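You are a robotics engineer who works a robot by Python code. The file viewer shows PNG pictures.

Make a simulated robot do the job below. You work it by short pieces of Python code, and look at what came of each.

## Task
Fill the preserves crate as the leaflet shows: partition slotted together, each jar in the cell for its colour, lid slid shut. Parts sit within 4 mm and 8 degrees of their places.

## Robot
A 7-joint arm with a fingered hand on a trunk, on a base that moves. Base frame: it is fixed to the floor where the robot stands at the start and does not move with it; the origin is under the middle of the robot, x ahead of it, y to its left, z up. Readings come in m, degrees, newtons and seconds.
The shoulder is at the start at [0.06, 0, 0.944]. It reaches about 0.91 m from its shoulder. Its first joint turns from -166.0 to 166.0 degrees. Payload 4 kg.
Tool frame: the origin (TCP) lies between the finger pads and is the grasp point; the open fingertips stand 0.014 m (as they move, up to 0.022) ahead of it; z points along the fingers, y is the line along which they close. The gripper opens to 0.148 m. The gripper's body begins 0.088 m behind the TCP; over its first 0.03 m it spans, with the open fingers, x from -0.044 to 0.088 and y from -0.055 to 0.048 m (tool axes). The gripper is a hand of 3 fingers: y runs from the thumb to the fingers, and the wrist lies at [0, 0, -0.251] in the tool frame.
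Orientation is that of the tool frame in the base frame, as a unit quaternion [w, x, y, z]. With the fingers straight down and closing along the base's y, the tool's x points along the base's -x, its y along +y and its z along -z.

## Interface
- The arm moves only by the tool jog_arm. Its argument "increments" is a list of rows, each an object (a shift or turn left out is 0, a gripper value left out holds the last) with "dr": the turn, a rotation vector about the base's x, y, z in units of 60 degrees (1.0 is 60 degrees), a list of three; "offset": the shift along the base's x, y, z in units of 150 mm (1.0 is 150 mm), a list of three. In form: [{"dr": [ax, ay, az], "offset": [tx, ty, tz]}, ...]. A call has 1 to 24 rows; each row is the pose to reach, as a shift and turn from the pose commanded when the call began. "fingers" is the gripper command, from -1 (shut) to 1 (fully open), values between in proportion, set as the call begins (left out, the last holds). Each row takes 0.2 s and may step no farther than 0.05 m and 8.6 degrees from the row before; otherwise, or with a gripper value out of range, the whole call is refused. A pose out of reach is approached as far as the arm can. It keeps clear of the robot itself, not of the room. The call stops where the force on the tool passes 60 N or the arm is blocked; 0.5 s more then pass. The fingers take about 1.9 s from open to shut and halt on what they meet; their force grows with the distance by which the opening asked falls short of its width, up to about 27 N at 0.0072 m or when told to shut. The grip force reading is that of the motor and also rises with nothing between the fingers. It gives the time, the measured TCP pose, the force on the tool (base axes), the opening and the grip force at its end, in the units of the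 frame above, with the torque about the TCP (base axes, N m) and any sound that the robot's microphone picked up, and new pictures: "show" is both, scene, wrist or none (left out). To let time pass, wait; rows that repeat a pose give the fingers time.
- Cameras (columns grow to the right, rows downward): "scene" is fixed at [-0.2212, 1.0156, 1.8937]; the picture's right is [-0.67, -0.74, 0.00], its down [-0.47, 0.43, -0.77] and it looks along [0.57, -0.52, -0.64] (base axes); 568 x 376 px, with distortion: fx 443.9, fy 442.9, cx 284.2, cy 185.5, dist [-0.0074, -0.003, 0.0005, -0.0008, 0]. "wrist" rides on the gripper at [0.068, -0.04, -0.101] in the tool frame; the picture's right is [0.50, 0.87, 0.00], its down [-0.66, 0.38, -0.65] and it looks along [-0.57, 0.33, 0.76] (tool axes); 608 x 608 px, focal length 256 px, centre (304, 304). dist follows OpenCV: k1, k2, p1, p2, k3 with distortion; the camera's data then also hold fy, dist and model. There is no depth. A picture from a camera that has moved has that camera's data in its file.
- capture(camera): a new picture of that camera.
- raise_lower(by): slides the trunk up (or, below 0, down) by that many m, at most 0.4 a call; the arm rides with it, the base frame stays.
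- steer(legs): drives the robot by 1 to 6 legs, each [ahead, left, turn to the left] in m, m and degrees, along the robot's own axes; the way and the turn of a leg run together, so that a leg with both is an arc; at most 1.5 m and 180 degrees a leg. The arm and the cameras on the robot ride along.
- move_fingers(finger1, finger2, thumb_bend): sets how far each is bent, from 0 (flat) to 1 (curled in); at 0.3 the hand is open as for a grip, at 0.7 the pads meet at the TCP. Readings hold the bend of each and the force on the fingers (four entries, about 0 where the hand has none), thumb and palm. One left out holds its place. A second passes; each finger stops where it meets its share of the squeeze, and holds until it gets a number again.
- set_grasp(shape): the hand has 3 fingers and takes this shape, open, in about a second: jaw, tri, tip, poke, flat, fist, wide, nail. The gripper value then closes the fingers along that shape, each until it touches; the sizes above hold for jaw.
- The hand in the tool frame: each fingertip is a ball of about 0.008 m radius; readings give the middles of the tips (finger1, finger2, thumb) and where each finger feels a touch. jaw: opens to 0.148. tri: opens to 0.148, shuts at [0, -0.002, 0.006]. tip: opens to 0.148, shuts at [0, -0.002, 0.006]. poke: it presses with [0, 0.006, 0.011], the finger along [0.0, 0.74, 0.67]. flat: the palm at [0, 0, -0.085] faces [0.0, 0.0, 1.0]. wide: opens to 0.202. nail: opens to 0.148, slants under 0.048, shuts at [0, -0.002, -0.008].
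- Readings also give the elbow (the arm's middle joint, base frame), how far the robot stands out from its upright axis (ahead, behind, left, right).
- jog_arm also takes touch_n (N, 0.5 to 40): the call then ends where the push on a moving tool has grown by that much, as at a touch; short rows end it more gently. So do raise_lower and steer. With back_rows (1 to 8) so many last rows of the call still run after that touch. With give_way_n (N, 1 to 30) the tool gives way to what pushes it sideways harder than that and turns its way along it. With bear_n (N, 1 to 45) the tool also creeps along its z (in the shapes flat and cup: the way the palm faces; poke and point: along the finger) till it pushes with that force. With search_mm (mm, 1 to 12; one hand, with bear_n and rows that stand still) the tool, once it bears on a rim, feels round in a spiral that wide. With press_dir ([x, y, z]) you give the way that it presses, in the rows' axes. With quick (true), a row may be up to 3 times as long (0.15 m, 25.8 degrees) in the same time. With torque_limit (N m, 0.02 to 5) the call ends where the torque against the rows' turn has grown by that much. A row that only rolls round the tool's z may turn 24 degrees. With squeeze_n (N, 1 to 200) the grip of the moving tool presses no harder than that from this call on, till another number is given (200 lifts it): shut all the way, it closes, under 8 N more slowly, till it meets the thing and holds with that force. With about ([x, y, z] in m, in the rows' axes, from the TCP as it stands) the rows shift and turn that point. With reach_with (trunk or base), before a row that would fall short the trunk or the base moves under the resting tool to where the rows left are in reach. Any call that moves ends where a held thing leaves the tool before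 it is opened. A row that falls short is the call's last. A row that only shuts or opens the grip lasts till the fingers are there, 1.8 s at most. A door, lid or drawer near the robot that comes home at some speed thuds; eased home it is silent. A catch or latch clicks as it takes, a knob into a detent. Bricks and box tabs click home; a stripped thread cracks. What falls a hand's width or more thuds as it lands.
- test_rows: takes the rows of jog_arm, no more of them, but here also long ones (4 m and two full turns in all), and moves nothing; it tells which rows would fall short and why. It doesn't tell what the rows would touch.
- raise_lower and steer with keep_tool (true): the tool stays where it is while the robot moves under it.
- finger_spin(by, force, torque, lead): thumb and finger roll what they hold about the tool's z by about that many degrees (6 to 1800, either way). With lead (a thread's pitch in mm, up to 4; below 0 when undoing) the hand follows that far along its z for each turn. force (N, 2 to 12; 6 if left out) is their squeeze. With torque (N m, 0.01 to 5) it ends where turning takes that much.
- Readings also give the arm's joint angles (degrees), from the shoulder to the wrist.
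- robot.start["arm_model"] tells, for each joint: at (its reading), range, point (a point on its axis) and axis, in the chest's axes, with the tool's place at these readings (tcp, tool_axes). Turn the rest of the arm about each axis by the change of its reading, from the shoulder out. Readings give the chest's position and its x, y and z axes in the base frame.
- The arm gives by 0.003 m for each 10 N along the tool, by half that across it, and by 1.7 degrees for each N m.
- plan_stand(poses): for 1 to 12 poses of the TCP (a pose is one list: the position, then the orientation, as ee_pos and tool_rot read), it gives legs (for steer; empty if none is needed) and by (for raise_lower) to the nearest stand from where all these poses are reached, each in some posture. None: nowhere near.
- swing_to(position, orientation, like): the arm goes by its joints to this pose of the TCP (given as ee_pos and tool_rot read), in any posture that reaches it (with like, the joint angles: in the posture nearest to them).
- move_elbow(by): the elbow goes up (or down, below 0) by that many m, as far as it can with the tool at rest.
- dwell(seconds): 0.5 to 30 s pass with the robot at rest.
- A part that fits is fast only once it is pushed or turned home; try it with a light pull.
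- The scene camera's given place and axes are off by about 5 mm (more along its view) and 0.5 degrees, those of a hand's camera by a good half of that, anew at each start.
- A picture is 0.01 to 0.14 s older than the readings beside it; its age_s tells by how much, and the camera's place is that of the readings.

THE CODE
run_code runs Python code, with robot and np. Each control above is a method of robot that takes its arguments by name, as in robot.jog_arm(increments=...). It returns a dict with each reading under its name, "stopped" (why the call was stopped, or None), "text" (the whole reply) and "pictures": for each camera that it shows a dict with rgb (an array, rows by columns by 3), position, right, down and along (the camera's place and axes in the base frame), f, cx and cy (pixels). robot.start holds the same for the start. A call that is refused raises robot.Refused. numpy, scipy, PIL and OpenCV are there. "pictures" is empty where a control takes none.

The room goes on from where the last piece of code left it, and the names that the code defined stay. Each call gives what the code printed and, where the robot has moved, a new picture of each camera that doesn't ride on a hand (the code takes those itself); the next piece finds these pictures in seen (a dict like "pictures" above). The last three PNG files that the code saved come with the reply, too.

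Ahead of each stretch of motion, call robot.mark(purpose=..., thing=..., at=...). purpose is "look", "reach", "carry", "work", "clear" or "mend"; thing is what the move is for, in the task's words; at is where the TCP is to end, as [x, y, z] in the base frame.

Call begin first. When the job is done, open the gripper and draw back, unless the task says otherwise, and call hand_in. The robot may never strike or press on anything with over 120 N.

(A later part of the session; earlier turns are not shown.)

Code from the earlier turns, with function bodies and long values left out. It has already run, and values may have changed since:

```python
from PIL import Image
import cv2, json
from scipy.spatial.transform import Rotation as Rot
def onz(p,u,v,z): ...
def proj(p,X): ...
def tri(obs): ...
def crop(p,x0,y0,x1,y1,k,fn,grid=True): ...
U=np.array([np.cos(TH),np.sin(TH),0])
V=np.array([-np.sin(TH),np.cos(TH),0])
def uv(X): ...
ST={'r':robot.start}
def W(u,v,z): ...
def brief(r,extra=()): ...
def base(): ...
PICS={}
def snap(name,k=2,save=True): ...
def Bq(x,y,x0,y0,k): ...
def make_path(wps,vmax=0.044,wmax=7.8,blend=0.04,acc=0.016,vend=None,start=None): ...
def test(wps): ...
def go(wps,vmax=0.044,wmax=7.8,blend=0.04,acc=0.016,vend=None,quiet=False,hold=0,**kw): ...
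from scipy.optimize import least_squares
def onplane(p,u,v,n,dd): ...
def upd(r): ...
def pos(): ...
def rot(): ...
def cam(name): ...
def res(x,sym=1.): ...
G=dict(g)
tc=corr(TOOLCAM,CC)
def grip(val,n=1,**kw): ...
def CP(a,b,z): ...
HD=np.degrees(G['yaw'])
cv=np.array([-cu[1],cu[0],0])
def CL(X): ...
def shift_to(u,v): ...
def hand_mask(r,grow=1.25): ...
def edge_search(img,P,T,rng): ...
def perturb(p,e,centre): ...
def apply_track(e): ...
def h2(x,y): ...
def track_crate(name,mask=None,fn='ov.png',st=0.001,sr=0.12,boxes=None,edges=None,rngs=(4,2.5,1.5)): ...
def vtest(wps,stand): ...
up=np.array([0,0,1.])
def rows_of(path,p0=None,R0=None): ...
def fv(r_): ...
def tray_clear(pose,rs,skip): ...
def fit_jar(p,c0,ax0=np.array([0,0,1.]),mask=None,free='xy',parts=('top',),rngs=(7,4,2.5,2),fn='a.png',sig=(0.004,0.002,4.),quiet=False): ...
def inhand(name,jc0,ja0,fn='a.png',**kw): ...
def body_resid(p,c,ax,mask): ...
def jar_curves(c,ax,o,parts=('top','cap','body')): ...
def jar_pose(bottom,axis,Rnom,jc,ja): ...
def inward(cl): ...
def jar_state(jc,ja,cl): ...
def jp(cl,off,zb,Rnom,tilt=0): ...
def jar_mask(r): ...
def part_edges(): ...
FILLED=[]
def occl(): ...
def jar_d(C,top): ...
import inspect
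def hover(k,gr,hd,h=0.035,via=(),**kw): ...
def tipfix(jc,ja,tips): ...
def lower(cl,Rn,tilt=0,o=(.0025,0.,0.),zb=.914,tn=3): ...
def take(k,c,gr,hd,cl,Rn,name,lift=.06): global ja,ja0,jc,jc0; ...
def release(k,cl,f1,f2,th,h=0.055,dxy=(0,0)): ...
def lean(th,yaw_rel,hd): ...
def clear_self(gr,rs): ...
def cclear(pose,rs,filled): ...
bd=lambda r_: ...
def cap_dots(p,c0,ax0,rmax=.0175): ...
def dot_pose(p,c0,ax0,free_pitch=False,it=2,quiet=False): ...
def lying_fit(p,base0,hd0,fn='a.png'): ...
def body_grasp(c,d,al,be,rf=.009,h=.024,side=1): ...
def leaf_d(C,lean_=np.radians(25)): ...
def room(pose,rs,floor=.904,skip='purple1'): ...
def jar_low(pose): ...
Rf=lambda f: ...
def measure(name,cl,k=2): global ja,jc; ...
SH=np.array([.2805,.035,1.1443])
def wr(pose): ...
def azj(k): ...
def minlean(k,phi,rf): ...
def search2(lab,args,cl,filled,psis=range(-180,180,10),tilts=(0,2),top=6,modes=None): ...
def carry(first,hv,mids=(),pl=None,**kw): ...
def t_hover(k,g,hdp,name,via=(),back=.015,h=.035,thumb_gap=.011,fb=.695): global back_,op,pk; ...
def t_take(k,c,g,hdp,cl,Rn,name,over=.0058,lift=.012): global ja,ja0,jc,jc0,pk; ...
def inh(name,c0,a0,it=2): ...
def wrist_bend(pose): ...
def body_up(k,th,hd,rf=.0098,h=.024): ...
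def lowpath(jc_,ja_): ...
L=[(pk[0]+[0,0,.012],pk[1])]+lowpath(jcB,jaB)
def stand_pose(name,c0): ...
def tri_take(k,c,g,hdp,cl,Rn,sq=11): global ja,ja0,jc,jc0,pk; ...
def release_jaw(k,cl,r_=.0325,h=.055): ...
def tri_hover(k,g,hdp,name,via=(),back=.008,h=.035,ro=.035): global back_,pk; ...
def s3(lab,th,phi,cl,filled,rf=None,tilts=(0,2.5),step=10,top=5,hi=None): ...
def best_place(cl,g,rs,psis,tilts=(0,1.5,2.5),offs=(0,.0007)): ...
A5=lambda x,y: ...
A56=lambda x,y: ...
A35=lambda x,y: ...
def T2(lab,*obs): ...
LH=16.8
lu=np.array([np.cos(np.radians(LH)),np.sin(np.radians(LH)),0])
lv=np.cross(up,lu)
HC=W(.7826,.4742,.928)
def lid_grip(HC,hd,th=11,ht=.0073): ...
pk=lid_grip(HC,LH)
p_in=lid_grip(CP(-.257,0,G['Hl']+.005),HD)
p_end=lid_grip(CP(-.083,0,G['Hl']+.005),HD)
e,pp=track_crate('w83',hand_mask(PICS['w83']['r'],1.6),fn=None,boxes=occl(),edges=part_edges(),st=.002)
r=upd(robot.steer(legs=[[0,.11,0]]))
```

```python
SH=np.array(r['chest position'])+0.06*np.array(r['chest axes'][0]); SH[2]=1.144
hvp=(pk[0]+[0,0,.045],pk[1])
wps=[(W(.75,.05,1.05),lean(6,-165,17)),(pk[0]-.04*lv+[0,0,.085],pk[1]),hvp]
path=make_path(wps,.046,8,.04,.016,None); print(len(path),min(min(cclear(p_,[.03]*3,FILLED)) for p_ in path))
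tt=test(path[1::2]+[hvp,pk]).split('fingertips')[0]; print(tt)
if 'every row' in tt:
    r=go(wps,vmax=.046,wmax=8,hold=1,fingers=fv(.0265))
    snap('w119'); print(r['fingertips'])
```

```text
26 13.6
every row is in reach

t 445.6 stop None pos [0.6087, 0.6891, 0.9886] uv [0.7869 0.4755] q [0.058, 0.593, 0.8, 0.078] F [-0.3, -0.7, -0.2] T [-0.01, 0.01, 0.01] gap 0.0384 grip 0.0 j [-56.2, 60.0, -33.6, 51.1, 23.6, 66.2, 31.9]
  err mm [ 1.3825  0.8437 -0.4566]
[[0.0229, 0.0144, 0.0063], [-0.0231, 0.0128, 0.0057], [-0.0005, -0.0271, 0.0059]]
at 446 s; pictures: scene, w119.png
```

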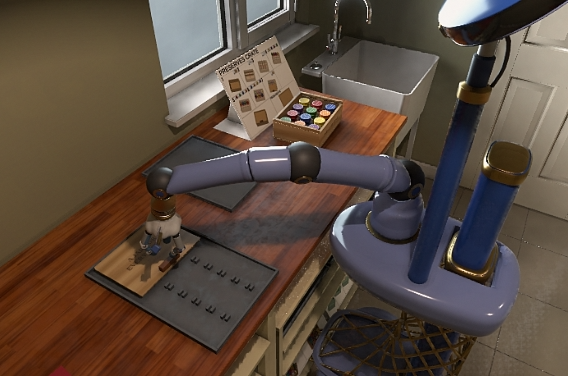

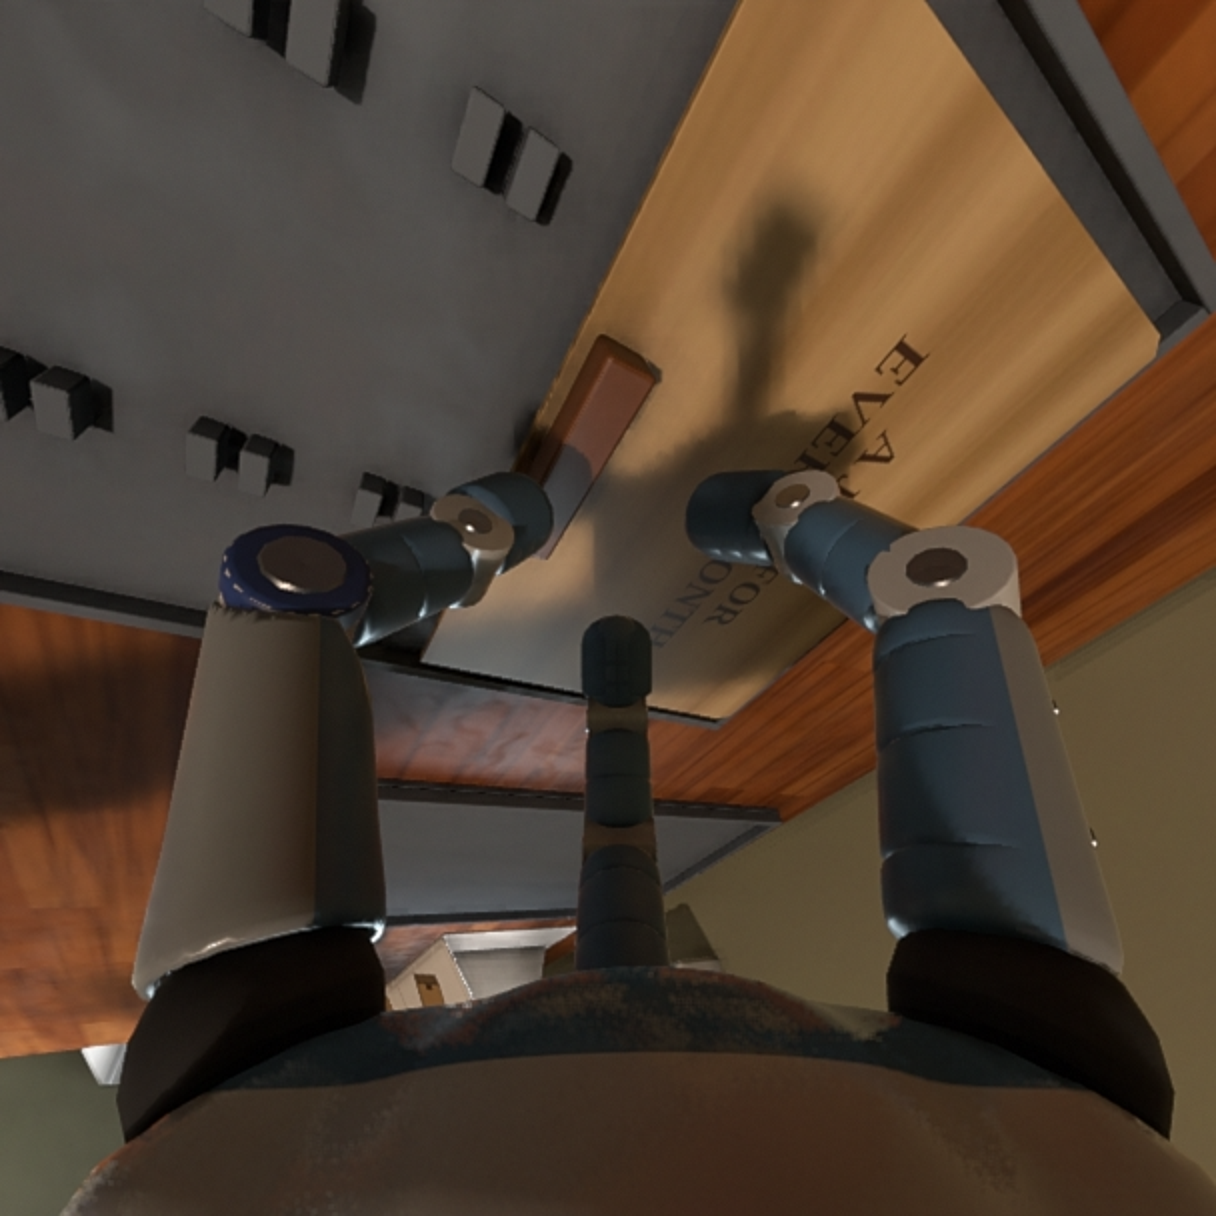

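```python
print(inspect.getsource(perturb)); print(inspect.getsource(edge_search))
LD=dict(an=.0145,af=.171,hw=.1215,t=.005,ha=.00625,hb=.035,hh=.016,c=.006)
def lid_pts(L,ol):
    """edge samples of the lid in its own frame that a camera at ol (lid frame) sees"""
    S=[]; an,af,hw,t,ha,hb,hh,c=[L[k_] for k_ in ('an','af','hw','t','ha','hb','hh','c')]
    for i,(A,B,n,cnt) in enumerate((((-an,-hw),(-an,hw),(-1,0),50),((af,-hw+c),(af,hw-c),(1,0),50),((-an,hw),(af-c,hw),(0,1),40),((-an,-hw),(af-c,-hw),(0,-1),40))):
        S.append((np.r_[A,0],np.r_[B,0],cnt,i))
        if (ol[:2]-A)@n>.25*abs(ol[2]): S.append((np.r_[A,-t],np.r_[B,-t],cnt,i+4))
    for i,(A,B,n,cnt) in enumerate((((-ha,-hb),(-ha,hb),(-1,0),16),((ha,-hb),(ha,hb),(1,0),16),((-ha,hb),(ha,hb),(0,1),4),((-ha,-hb),(ha,-hb),(0,-1),4))):
        S.append((np.r_[A,hh],np.r_[B,hh],cnt,i+8) if (ol[:2]-A)@n<0 else (np.r_[A,0],np.r_[B,0],cnt,i+12))
    return S
def lid_samples(L,ol):
    X=[];T=[];ID=[]
    for A,B,cnt,i in lid_pts(L,ol):
        for f in np.linspace(.08,.92,cnt) if cnt>5 else np.linspace(.25,.75,cnt): X.append(A+f*(B-A)); T.append((B-A)/np.linalg.norm(B-A)); ID.append(i)
    return np.array(X),np.array(T),np.array(ID)
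def lid_meas(p,pose,L,mask,rng):
    t,R=pose; ol=R.inv().apply(np.array(p['position'])-t); X,T,ID=lid_samples(L,ol); Xw=t+R.apply(X)
    P=proj(p,Xw); Tt=proj(p,Xw+R.apply(T)*1e-4)-P; Tt/=np.linalg.norm(Tt,axis=1)[:,None]
    ok=(P>5).all(1)&(P<602).all(1)&((Xw-p['position'])@p['along']>.03); Pi=np.clip(P,0,607).astype(int); ok&=mask[Pi[:,1],Pi[:,0]]==0
    # hidden behind the handle
    for j in np.where(ok&(ID<8))[0]:
        Q_=X[j]+np.linspace(0,.25,40)[:,None]*(ol-X[j]); ok[j]=not ((np.abs(Q_[:,0])<L['ha']+.002)&(np.abs(Q_[:,1])<L['hb']+.002)&(Q_[:,2]>0)&(Q_[:,2]<L['hh']+.002)).any()
    Q,N,s_=edge_search(p['rgb'].astype(float),P[ok],Tt[ok],rng); return ol,ok,Q,N,np.minimum(s_/25,1)*(s_>5),ID[ok]
def lid_overlay(p,pose,L,fn):
    t,R=pose; ol=R.inv().apply(np.array(p['position'])-t); X=t+R.apply(lid_samples(L,ol)[0])
    im=cv2.resize(p['rgb'],(1216,1216),interpolation=cv2.INTER_CUBIC)
    for a in proj(p,X):
        if abs(a).max()<3000: cv2.circle(im,(int(round(a[0]*2+.5)),int(round(a[1]*2+.5))),1,(0,255,0),-1)
    Image.fromarray(im).save(fn)
names=['w119','w5','w8','w35','w56','w95','w112','w81']; keys=['an','af','hw','t','ha','hb','hh']
cams=[cam(n) for n in names]; masks=[hand_mask(p['r'],1.15) for p in cams]
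def unpack(x):
    L=dict(LD); L.update({k_:LD[k_]+x[4+i] for i,k_ in enumerate(keys)})
    return (HC+x[:3],Rot.from_euler('z',np.radians(LH)+x[3])),L,[perturb(p,x[11+6*i:17+6*i],p['tcp']) for i,p in enumerate(cams)]
x=np.zeros(11+6*len(names))
for rng in (5,3,2,1.5):
    pose,L,cs=unpack(x); Ms=[lid_meas(p,pose,L,m,rng) for p,m in zip(cs,masks)]
    def res(x):
        pose,L,cs=unpack(x); return [((proj(p,pose[0]+pose[1].apply(lid_samples(L,M_[0])[0][M_[1]]))-M_[2])*M_[3]).sum(1) for p,M_ in zip(cs,Ms)]
    def f(x):
        r_=np.concatenate([a*M_[4] for a,M_ in zip(res(x),Ms)]); c=.5 if rng<3 else 1.2; E=x[11:].reshape(-1,6)
        return np.r_[np.sign(r_)*c*np.sqrt(np.log1p((r_/c)**2)),(E[:,:3]/.0015).ravel(),(E[:,3:]/np.radians(.2)).ravel(),x[4:11]/.002]
    x=least_squares(f,x,x_scale=1e-3,max_nfev=12).x
pose,L,cs=unpack(x); print(uv(pose[0]),pose[0][2],LH+np.degrees(x[3]),{k_:round(v,4) for k_,v in L.items()})
for n,a,M_,E in zip(names,res(x),Ms,x[11:].reshape(-1,6)): print(n,(E[:3]*1000).round(1),np.degrees(E[3:]).round(2),{int(k_):round(float(np.median(a[M_[5]==k_])),1) for k_ in set(M_[5])})
lid_overlay(cs[0],pose,L,'ov.png')
```

```text
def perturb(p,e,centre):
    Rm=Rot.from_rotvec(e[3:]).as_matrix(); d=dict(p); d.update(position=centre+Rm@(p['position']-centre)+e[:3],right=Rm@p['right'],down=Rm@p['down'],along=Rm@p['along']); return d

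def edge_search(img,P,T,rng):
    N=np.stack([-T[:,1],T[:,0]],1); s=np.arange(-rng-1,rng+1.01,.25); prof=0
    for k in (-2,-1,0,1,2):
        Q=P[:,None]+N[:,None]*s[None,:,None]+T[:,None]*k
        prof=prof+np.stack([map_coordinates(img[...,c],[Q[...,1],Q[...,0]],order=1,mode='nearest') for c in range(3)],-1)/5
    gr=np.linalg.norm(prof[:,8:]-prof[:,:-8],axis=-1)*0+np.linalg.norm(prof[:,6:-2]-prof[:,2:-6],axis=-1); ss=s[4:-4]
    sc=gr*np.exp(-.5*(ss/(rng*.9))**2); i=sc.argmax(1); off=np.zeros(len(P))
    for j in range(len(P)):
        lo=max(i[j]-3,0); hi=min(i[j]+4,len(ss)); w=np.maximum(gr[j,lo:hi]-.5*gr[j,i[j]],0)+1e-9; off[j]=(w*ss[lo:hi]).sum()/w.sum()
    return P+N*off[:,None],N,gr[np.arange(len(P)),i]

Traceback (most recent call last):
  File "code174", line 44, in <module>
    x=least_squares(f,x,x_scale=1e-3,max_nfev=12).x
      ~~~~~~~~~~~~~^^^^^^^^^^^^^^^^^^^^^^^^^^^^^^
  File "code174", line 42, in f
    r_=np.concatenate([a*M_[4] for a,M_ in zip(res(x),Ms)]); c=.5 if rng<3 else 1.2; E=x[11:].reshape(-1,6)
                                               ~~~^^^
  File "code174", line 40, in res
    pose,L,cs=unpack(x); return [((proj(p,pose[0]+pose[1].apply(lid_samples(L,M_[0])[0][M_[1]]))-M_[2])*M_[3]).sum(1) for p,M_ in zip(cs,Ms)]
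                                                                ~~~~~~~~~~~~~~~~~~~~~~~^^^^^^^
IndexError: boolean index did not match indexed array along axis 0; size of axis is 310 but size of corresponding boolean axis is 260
at 446 s; pictures: none, as the robot has not moved
```

```python
def lid_pts(L,ol):
    S=[]; an,af,hw,t,ha,hb,hh,c=[L[k_] for k_ in ('an','af','hw','t','ha','hb','hh','c')]
    for i,(A,B,n,d0,cnt) in enumerate((((-an,-hw),(-an,hw),(-1,0),.0145,50),((af,-hw+c),(af,hw-c),(1,0),.171,50),((-an,hw),(af-c,hw),(0,1),.1215,40),((-an,-hw),(af-c,-hw),(0,-1),.1215,40))):
        S.append((np.r_[A,0],np.r_[B,0],cnt,i))
        if ol[:2]@n-d0>.25*abs(ol[2]): S.append((np.r_[A,-t],np.r_[B,-t],cnt,i+4))
    for i,(A,B,n,d0,cnt) in enumerate((((-ha,-hb),(-ha,hb),(-1,0),.006,16),((ha,-hb),(ha,hb),(1,0),.006,16),((-ha,hb),(ha,hb),(0,1),.035,4),((-ha,-hb),(ha,-hb),(0,-1),.035,4))):
        S.append((np.r_[A,hh],np.r_[B,hh],cnt,i+8) if ol[:2]@n-d0<0 else (np.r_[A,0],np.r_[B,0],cnt,i+12))
    return S
x=np.zeros(11+6*len(names))
for rng in (5,3,2,1.5):
    pose,L,cs=unpack(x); Ms=[lid_meas(p,pose,L,m,rng) for p,m in zip(cs,masks)]
    def res(x):
        pose,L,cs=unpack(x); return [((proj(p,pose[0]+pose[1].apply(lid_samples(L,M_[0])[0][M_[1]]))-M_[2])*M_[3]).sum(1) for p,M_ in zip(cs,Ms)]
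    def f(x):
        r_=np.concatenate([a*M_[4] for a,M_ in zip(res(x),Ms)]); c=.5 if rng<3 else 1.2; E=x[11:].reshape(-1,6)
        return np.r_[np.sign(r_)*c*np.sqrt(np.log1p((r_/c)**2)),(E[:,:3]/.0015).ravel(),(E[:,3:]/np.radians(.2)).ravel(),x[4:11]/.002]
    x=least_squares(f,x,x_scale=1e-3,max_nfev=8).x
pose,L,cs=unpack(x); print(uv(pose[0]),pose[0][2],LH+np.degrees(x[3]),{k_:round(float(v),4) for k_,v in L.items()})
for n,a,M_,E in zip(names,res(x),Ms,x[11:].reshape(-1,6)): print(n,(E[:3]*1000).round(1),np.degrees(E[3:]).round(2),{int(k_):round(float(np.median(a[M_[5]==k_])),1) for k_ in set(M_[5])})
lid_overlay(cs[0],pose,L,'ov.png')
```

```text
[0.7827 0.4742] 0.9280197468051494 16.753839835426525 {'an': 0.0149, 'af': 0.1706, 'hw': 0.1225, 't': 0.0, 'ha': 0.0046, 'hb': 0.0347, 'hh': 0.0178, 'c': 0.006}
w119 [-0.8  0.1  0. ] [ 0.07  0.01 -0.06] {0: 0.0, 1: 0.1, 2: 0.0, 3: 0.0, 4: 0.0, 9: 0.0, 12: -0.1, 14: -0.2}
w5 [-1.2 -0.6 -0.4] [ 0.04  0.01 -0.01] {0: 0.0, 1: 0.4, 2: -0.0, 3: -0.0, 4: -0.0, 9: 0.0, 11: 0.1, 12: 1.3, 14: 0.1}
w8 [-1.2 -0.3 -0.4] [ 0.06 -0.02 -0.02] {0: -0.0, 1: 0.0, 2: 0.0, 3: -0.0, 4: -0.0, 9: 0.4, 12: 1.0, 14: 0.1}
w35 [2.5 1.2 0.2] [0.05 0.3  0.07] {0: 0.1, 1: -0.4, 2: -0.1, 3: -0.0, 4: 0.1, 7: 0.0, 9: -1.5, 10: -0.1, 12: 0.1}
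w56 [-0.8  0.5  0.1] [0.04 0.05 0.03] {0: 0.1, 1: -0.0, 2: -0.0, 3: -0.0, 7: 0.0}
w95 [ 0.7 -1.1 -0. ] [ 0.    0.1  -0.05] {0: -0.1, 1: 0.0, 3: 0.0, 7: 0.0, 13: 0.4, 15: -0.9}
w112 [-0.2 -0.1  0.2] [-0.01  0.06 -0.02] {0: -0.0, 3: -0.0, 7: 0.0}
w81 [1.  0.3 0.3] [ 0.01 -0.03 -0.05] {1: 0.0, 2: -0.0, 3: 0.0, 7: 0.0}
at 446 s; pictures: ov.png
```

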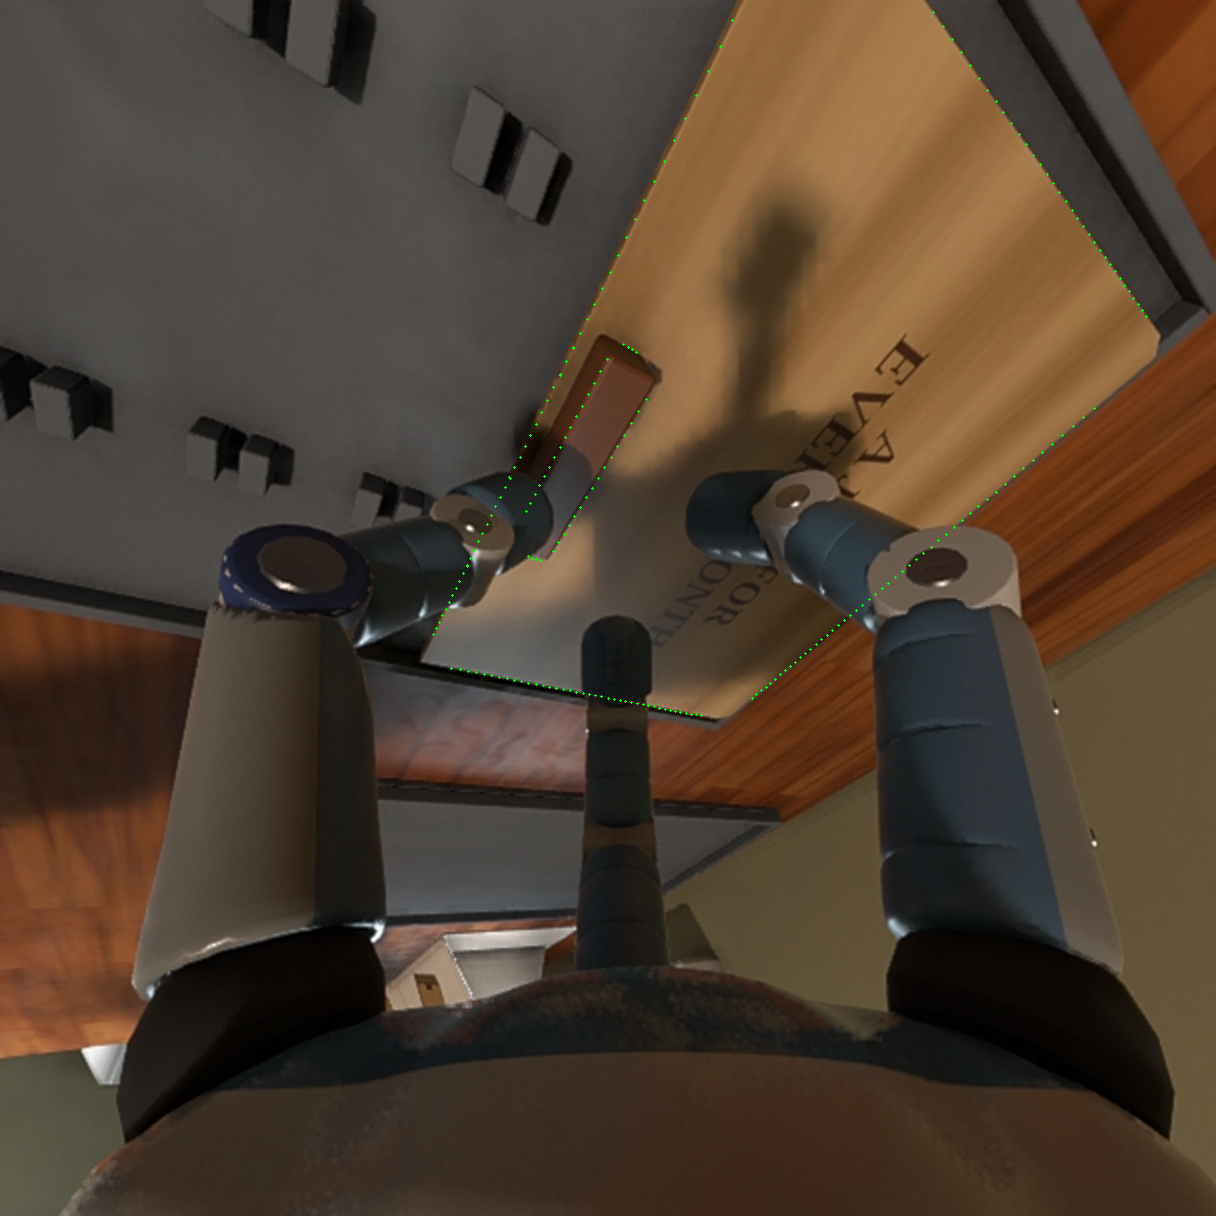

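```python
crop(PICS['w119'],250,150,345,290,8,'a.png')
crop(PICS['w95'],0,350,70,430,10,'b.png')
crop(PICS['w35'],245,330,300,365,16,'c.png')
```

```text
at 446 s; pictures: a.png, b.png, c.png
```

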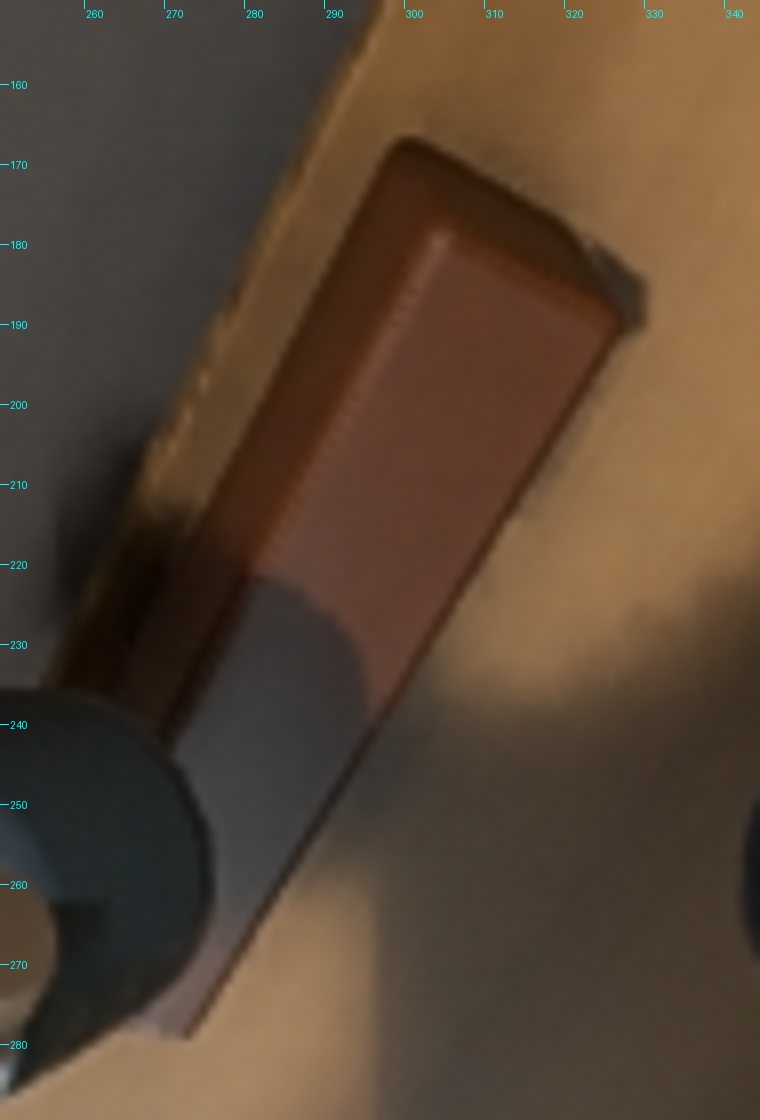

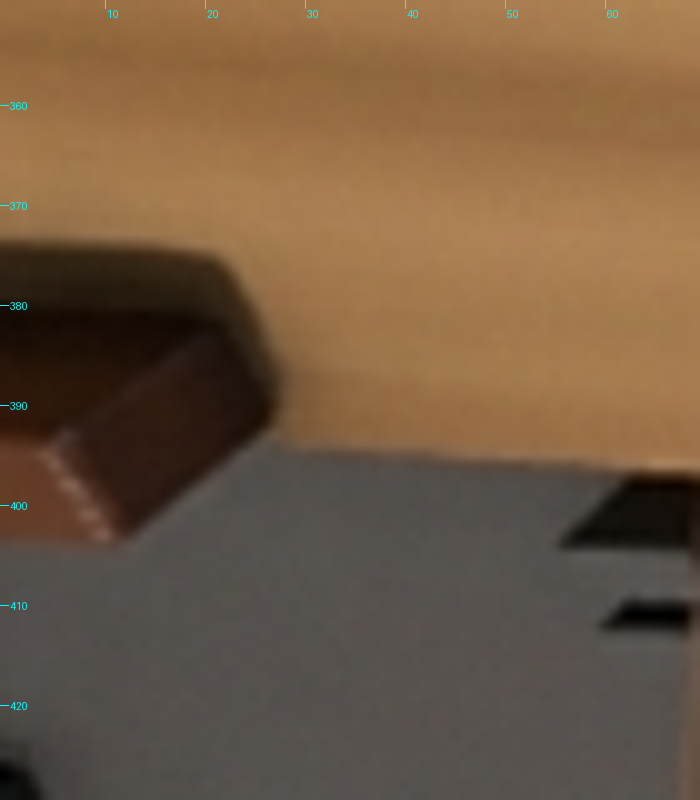

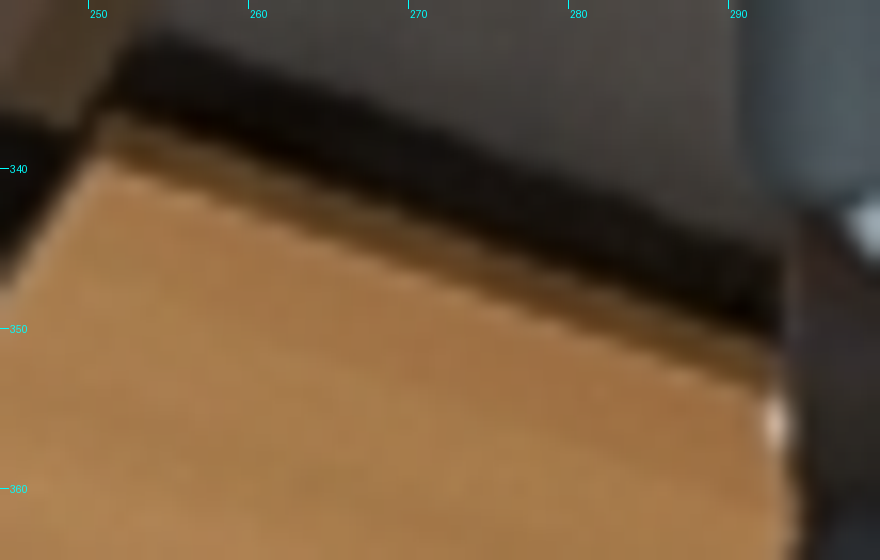

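```python
t0,Rl=pose; LL=lambda X: Rl.inv().apply(X-t0).round(4)
p=cs[0]
for lab,px in (('base near-left',(398,135)),('base near',(225,480)),('base far-left',(572,225))): print(lab,LL(onz(p,*Bq(*px,250,150,8),t0[2])))
for hh in (.016,.018):
    for lab,px in (('top near-left',(432,226)),('top far-left',(628,322)),('top far',(375,738)),('top far-right',(190,1040)),('top near',(240,570))): print(hh,lab,LL(onz(p,*Bq(*px,250,150,8),t0[2]+hh)))
p=cs[3]; n_=Rl.apply([1,0,0]); X0=t0+Rl.apply([-L['an'],0,0])
for px in ((400,245),(410,205),(700,365),(710,318)): print(px,LL(onplane(p,*Bq(*px,245,330,16),n_,X0@n_)))
for px in ((1157,325),(1158,357)): print('chamfer',LL(onz(cs[0],*h2(*px),t0[2])))
```

```text
base near-left [-0.0101  0.034   0.    ]
base near [-0.0099  0.006   0.    ]
base far-left [0.0045 0.0346 0.    ]
0.016 top near-left [-0.0102  0.0336  0.016 ]
0.016 top far-left [0.0052 0.0344 0.016 ]
0.016 top far [ 0.0052 -0.0015  0.016 ]
0.016 top far-right [ 0.0051 -0.0349  0.016 ]
0.016 top near [-0.0107  0.0066  0.016 ]
0.018 top near-left [-0.0108  0.0341  0.018 ]
0.018 top far-left [0.0043 0.0348 0.018 ]
0.018 top far [ 0.0043 -0.0006  0.018 ]
0.018 top far-right [ 0.0042 -0.0334  0.018 ]
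0.018 top near [-0.0114  0.0075  0.018 ]
(400, 245) [-0.0149 -0.1042  0.002 ]
(410, 205) [-0.0149 -0.1039 -0.0011]
(700, 365) [-0.0149 -0.0846  0.003 ]
(710, 318) [-0.0149 -0.0841 -0.0007]
chamfer [0.1571 0.1233 0.    ]
chamfer [0.1715 0.1191 0.    ]
at 446 s; pictures: none, as the robot has not moved
```

```python
HC=t0+Rl.apply([-.0026,0,0]); LH=float(LH+np.degrees(x[3])); lu=Rl.apply([1.,0,0]); lv=np.cross(up,lu)
LD=dict(an=.0113,af=.1732,hw=.1222,t=.004,ha=.0076,hb=.0346,hh=.0165,c=.015)
apply_track(x[11:17])
def lid_grip(HC,hd,th=11,ht=.007):
    R=lean(th,-90,hd); r_=(.0152+.0112)/np.cos(np.radians(th))/1.5; e=np.array([np.cos(np.radians(hd)),np.sin(np.radians(hd)),0])
    return HC-e*(.0076+.0056)+ht*up-R.apply([0,-r_,.006]),R
def lid_fit(name,pose0,fn='ov.png',rngs=(7,4,2.5,1.5),sig=(.004,4.),use=(1,2,3,0,9,14,11)):
    """pose of the lid in the tool frame"""
    p=dict(tc); p['rgb']=PICS[name]['rgb']; mask=hand_mask(PICS[name]['r'],1.12); x=np.zeros(6)
    st=lambda x:(pose0[0]+x[:3],Rot.from_rotvec(x[3:])*pose0[1])
    for rng in rngs:
        ol,ok,Q,N,w,ID=lid_meas(p,st(x),LD,mask,rng); X=lid_samples(LD,ol)[0][ok]; w=w*np.isin(ID,use)*np.where(ID==0,.4,1)
        res=lambda x:((proj(p,st(x)[0]+st(x)[1].apply(X))-Q)*N).sum(1)
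        def f(x):
            r_=res(x)*w; c=.5 if rng<3 else 1.5; return np.r_[np.sign(r_)*c*np.sqrt(np.log1p((r_/c)**2)),x[:3]/sig[0],x[3:]/np.radians(sig[1])]
        x=least_squares(f,x,x_scale=[1e-3]*3+[.01]*3).x
    rr=res(x); print('lid fit',(x[:3]*1000).round(1),np.degrees(x[3:]).round(2),{int(k_):(round(float(np.median(rr[ID==k_])),1),round(float(np.median(abs(rr[ID==k_]))),1),int((ID==k_).sum())) for k_ in set(ID) if k_ in use})
    if fn: lid_overlay(p,st(x),LD,fn)
    return st(x)
def lid_world(LP=None):
    LP=LP or LT; t,R=ST['best']; Rw=R*LP[1]; a=Rw.apply([1,0,0]); b=Rw.apply([0,1,0])
    print('  lid origin',uv(t+R.apply(LP[0])),round(float((t+R.apply(LP[0]))[2]),4),'heading',np.degrees(np.arctan2(a[1],a[0])).round(2),'pitch(up+)',np.degrees(np.arcsin(a[2])).round(2),'roll(left up+)',np.degrees(np.arcsin(b[2])).round(2)); return t+R.apply(LP[0]),Rw
pk=lid_grip(HC,LH)
r=go([pk],vmax=.014,acc=.005)
if not r['stopped']:
    r=grip(-1,n=5,squeeze_n=22); print(r['touch'])
    t,R=ST['best']; LT=(R.inv().apply(HC-t),R.inv()*Rl)
    snap('w120',save=False); LT=lid_fit('w120',LT,fn='a.png'); lid_world()
```

```text
t 447.1 stop None pos [0.6066, 0.6873, 0.9454] uv [0.7844 0.4745] q [0.058, 0.594, 0.799, 0.073] F [-0.5, -0.4, 0.1] T [0.03, 0.01, 0.0] gap 0.0384 grip 0.0 j [-57.1, 62.9, -34.2, 53.8, 25.9, 61.9, 31.0]
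  err mm [ 0.7521 -0.5501  0.7258]
t 449.2 stop None pos [0.6064, 0.6874, 0.9455] uv [0.7842 0.4746] q [0.056, 0.594, 0.799, 0.073] F [0.2, -0.9, 0.0] T [-0.03, 0.06, -0.01] gap 0.012 grip 22.0 j [-57.1, 62.9, -34.1, 53.8, 25.9, 62.0, 31.0]
[[0.0051, 0.0057, 0.0064], [-0.0052, 0.0044, 0.0057], [0.0, -0.0222, 0.0052]] [0.7, 0.7, 0.63] [12.7, 13.8, 0.0, 0.0, 14.6, 0.0]
[[0.0025, 0.0032, 0.0048], [-0.0038, 0.0016, 0.0067], [-0.0006, -0.0166, 0.0073]]
lid fit [-0.  -4.9 -1. ] [0.07 0.1  0.08] {0: (0.2, 0.2, 33), 1: (-0.0, 0.1, 22), 2: (-0.0, 0.0, 10), 3: (0.1, 0.1, 24), 9: (-0.4, 0.4, 4), 11: (-0.9, 0.9, 4), 14: (0.1, 0.1, 4)}
  lid origin [0.7751 0.4743] 0.9281 heading 16.7 pitch(up+) -0.07 roll(left up+) 0.12
at 449 s; pictures: scene, a.png
```

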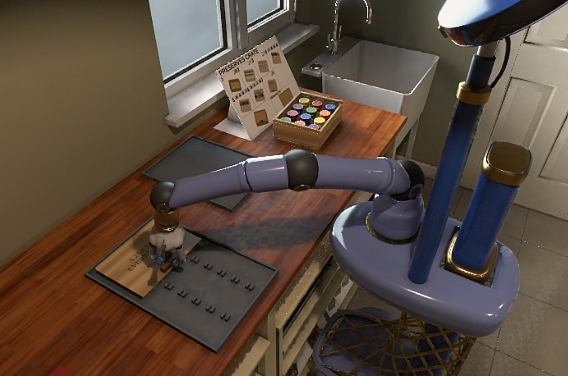

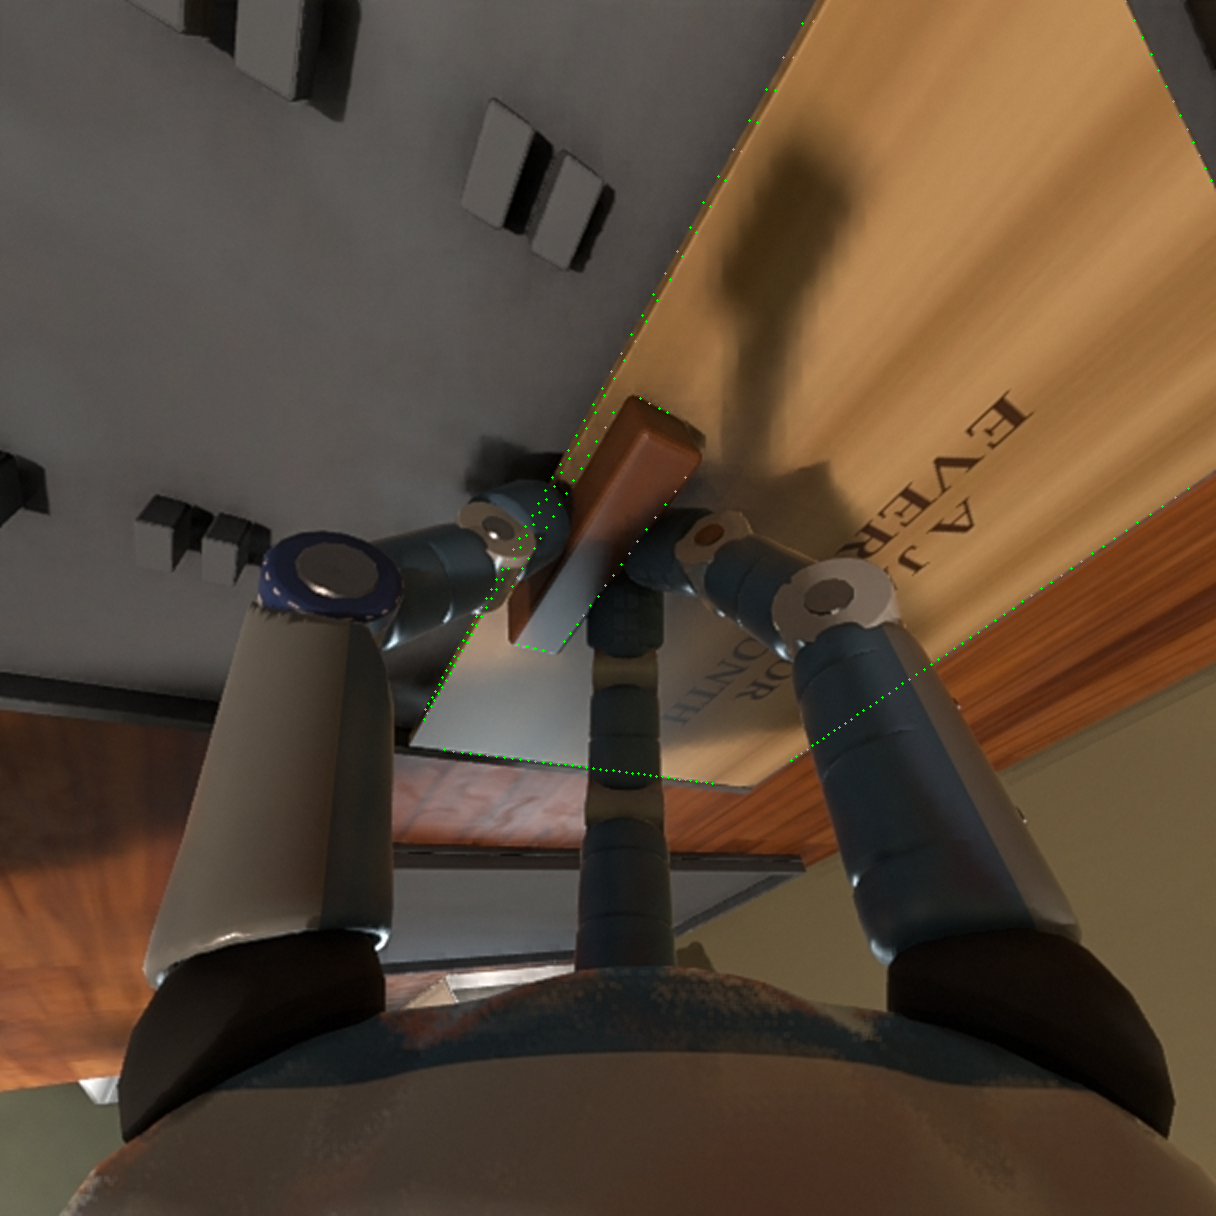

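```python
robot.mark(purpose='carry',thing='lid',at=[float(a) for a in p_in[0]])
r=go([(pos()+[0,0,.015],None)],vmax=.006,acc=.004,vend=.004); print(r['fingertips'],r['finger forces'])
snap('w121',save=False); LT1=lid_fit('w121',LT,fn='a.png',rngs=(12,7,4,2.5,1.5),sig=(.003,8.)); lid_world(LT1)
```

```text
t 450.4 stop None pos [0.6062, 0.6868, 0.9608] uv [0.7838 0.4741] q [0.056, 0.594, 0.799, 0.073] F [0.2, 1.0, -0.3] T [0.0, 0.1, 0.03] gap 0.0128 grip 22.0 j [-56.9, 61.8, -34.3, 53.0, 25.4, 63.7, 31.1]
  err mm [0.8035 0.1586 0.6596]
[[0.0061, 0.0053, 0.0051], [-0.0052, 0.0044, 0.0057], [0.0003, -0.0209, 0.0064]] [0.0, 23.7, 0.1, 0.0, 22.9, 0.0]
lid fit [ 0.2  0.6 -0.9] [-1.27  0.15 -0.68] {0: (0.1, 0.1, 34), 1: (-0.0, 0.0, 19), 2: (-0.0, 0.0, 7), 3: (-0.0, 0.1, 24), 9: (-0.4, 0.4, 4), 11: (-0.3, 0.6, 4), 14: (-0.0, 0.0, 4)}
  lid origin [0.7764 0.4744] 0.9448 heading 17.33 pitch(up+) 1.25 roll(left up+) 0.18
at 450 s; pictures: scene, a.png
```

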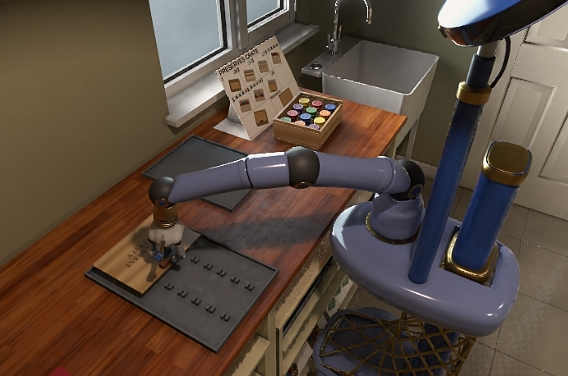

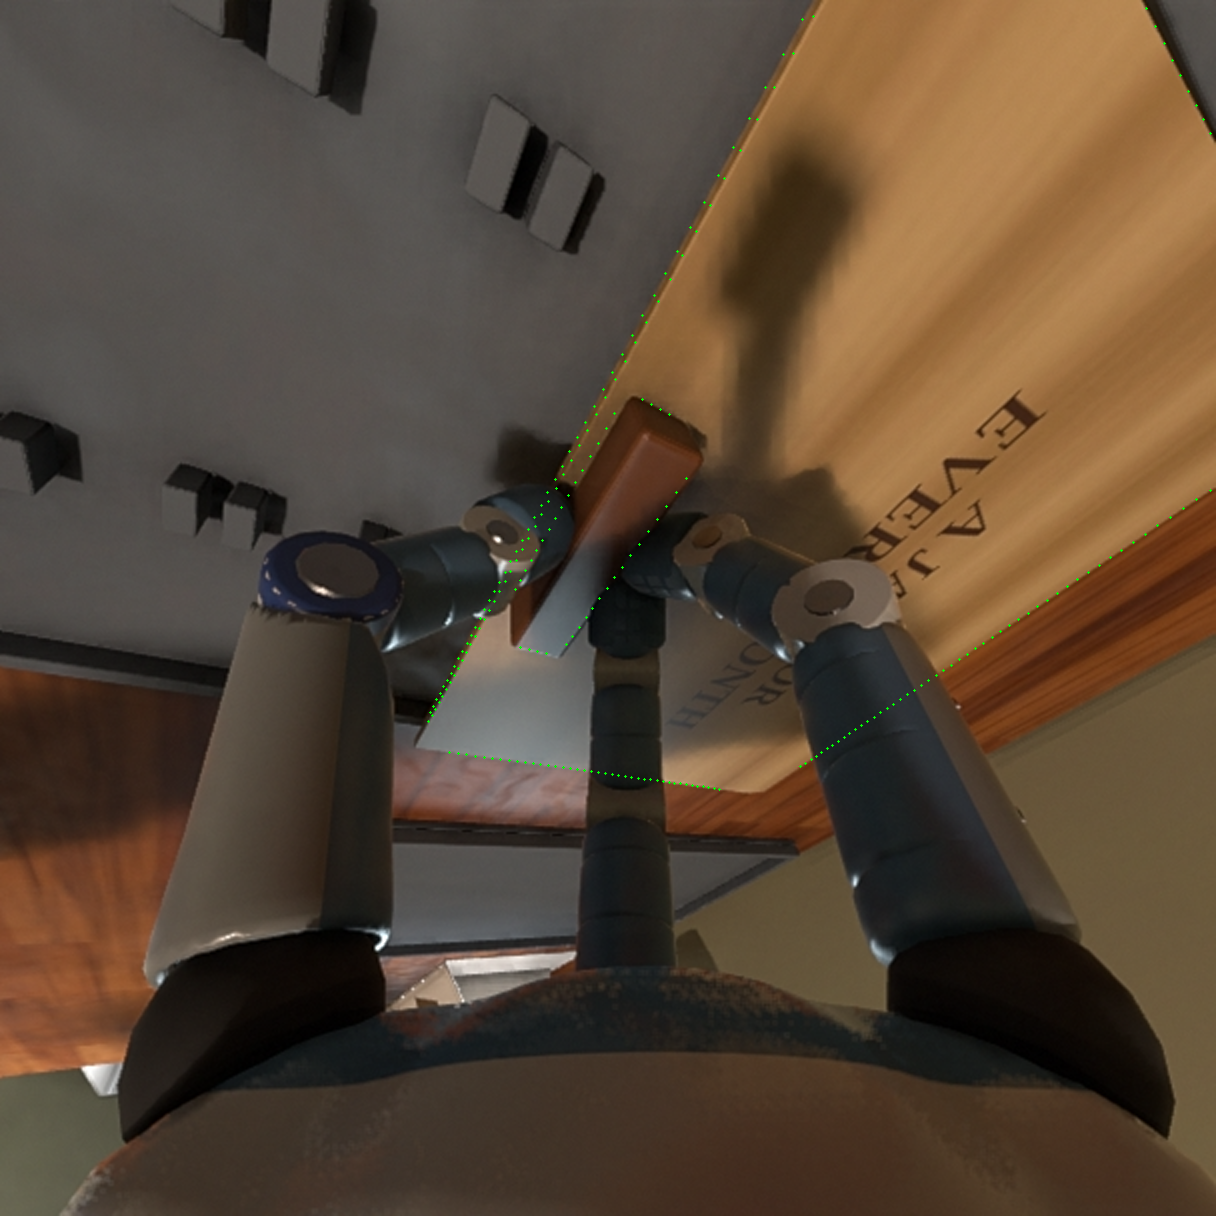

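```python
LT=LT1
def lid_pose(a_lead,b,zb,pitch=0,dyaw=0,LP=None):
    """tool pose that puts the middle of the lid's lower leading edge at crate (a_lead,b,zb)"""
    LP=LP or LT; Rw=Rot.from_euler('z',HD+dyaw,degrees=True)*Rot.from_euler('y',-pitch,degrees=True)
    o=CP(a_lead,b,zb)-Rw.apply([LD['af'],0,-LD['t']]); R=Rw*LP[1].inv(); return o-R.apply(LP[0]),R
def lid_state(LP=None):
    LP=LP or LT; t,R=ST['best']; Rw=R*LP[1]; o=t+R.apply(LP[0]); f=lambda a,b: CL(o+Rw.apply([a,b,-LD['t']]))
    Lf,Rt,Nl,Nr=f(LD['af'],.12),f(LD['af'],-.12),f(-LD['an'],.12),f(-LD['an'],-.12); a=Rw.apply([1,0,0])
    print('  lead a mm L/R',(np.array([Lf[0],Rt[0]])*1000).round(1),'b lead/rear',(np.array([Lf[1]+Rt[1],Nl[1]+Nr[1]])*500).round(1),'over ledge lead L/R, rear L/R',((np.array([Lf[2],Rt[2],Nl[2],Nr[2]])-G['Hl'])*1000).round(1),'yaw',(np.degrees(np.arctan2(a[1],a[0]))-HD).round(2))
hv=lid_pose(-.098,0,1.008); p0=pos(); R0=rot(); dR=(hv[1]*R0.inv()).as_rotvec(); Rf=lambda f: Rot.from_rotvec(f*dR)*R0
wps=[(p0-.02*U-.02*V+[0,0,.06],R0),(W(.66,.08,1.05),Rf(.4)),(W(.56,-.28,1.05),Rf(.9)),(hv[0]+[0,0,.012],hv[1]),hv]
path=make_path(wps,.04,6,.04,.008,.004); print(len(path),[round(float(q_[0][2]),3) for q_ in path])
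tt=test(path[1::2]+[hv,lid_pose(-.09,0,G['Hl']),lid_pose(.088,0,G['Hl'])]).split('fingertips')[0]; print(tt)
if 'every row' in tt:
    r=go(wps,vmax=.04,wmax=6,blend=.04,acc=.008,vend=.004,hold=1); print(r['fingertips'],r['finger forces'])
    snap('w122'); LT=lid_fit('w122',LT,fn='a.png'); lid_world(); lid_state()
```

```text
29 [0.966, 0.979, 0.999, 1.017, 1.024, 1.027, 1.03, 1.033, 1.036, 1.039, 1.042, 1.045, 1.048, 1.05, 1.05, 1.05, 1.05, 1.05, 1.05, 1.05, 1.05, 1.05, 1.049, 1.047, 1.044, 1.042, 1.04, 1.032, 1.028]
every row is in reach

t 457.4 stop None pos [0.6209, -0.223, 1.0273] uv [ 0.5258 -0.3985] q [0.05, 0.568, 0.819, 0.065] F [-0.1, 0.4, -1.0] T [-0.01, 0.03, 0.0] gap 0.0129 grip 21.8 j [33.2, 40.2, -48.3, 89.5, 42.6, 65.4, -96.6]
  err mm [ 1.6365  1.6583 -0.2146]
[[0.0061, 0.0053, 0.0051], [-0.004, 0.0048, 0.0071], [0.0, -0.0197, 0.0062]] [0.1, 0.0, 0.0, 0.0, 22.1, 0.0]
lid fit [-0.1  0.7 -0.2] [-0.14 -0.   -0.35] {0: (0.0, 0.1, 34), 1: (-0.0, 0.1, 20), 2: (-0.0, 0.0, 6), 3: (0.1, 0.1, 24), 9: (0.3, 0.4, 3), 11: (-0.8, 0.8, 4), 14: (0.2, 0.2, 4)}
  lid origin [ 0.5172 -0.3984] 1.0121 heading 21.37 pitch(up+) 0.29 roll(left up+) -0.07
  lead a mm L/R [-94.9 -95.5] b lead/rear [0.5 0.9] over ledge lead L/R, rear L/R [24.1 24.3 23.1 23.4] yaw -0.14
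at 457 s; pictures: scene, w122.png, a.png
```

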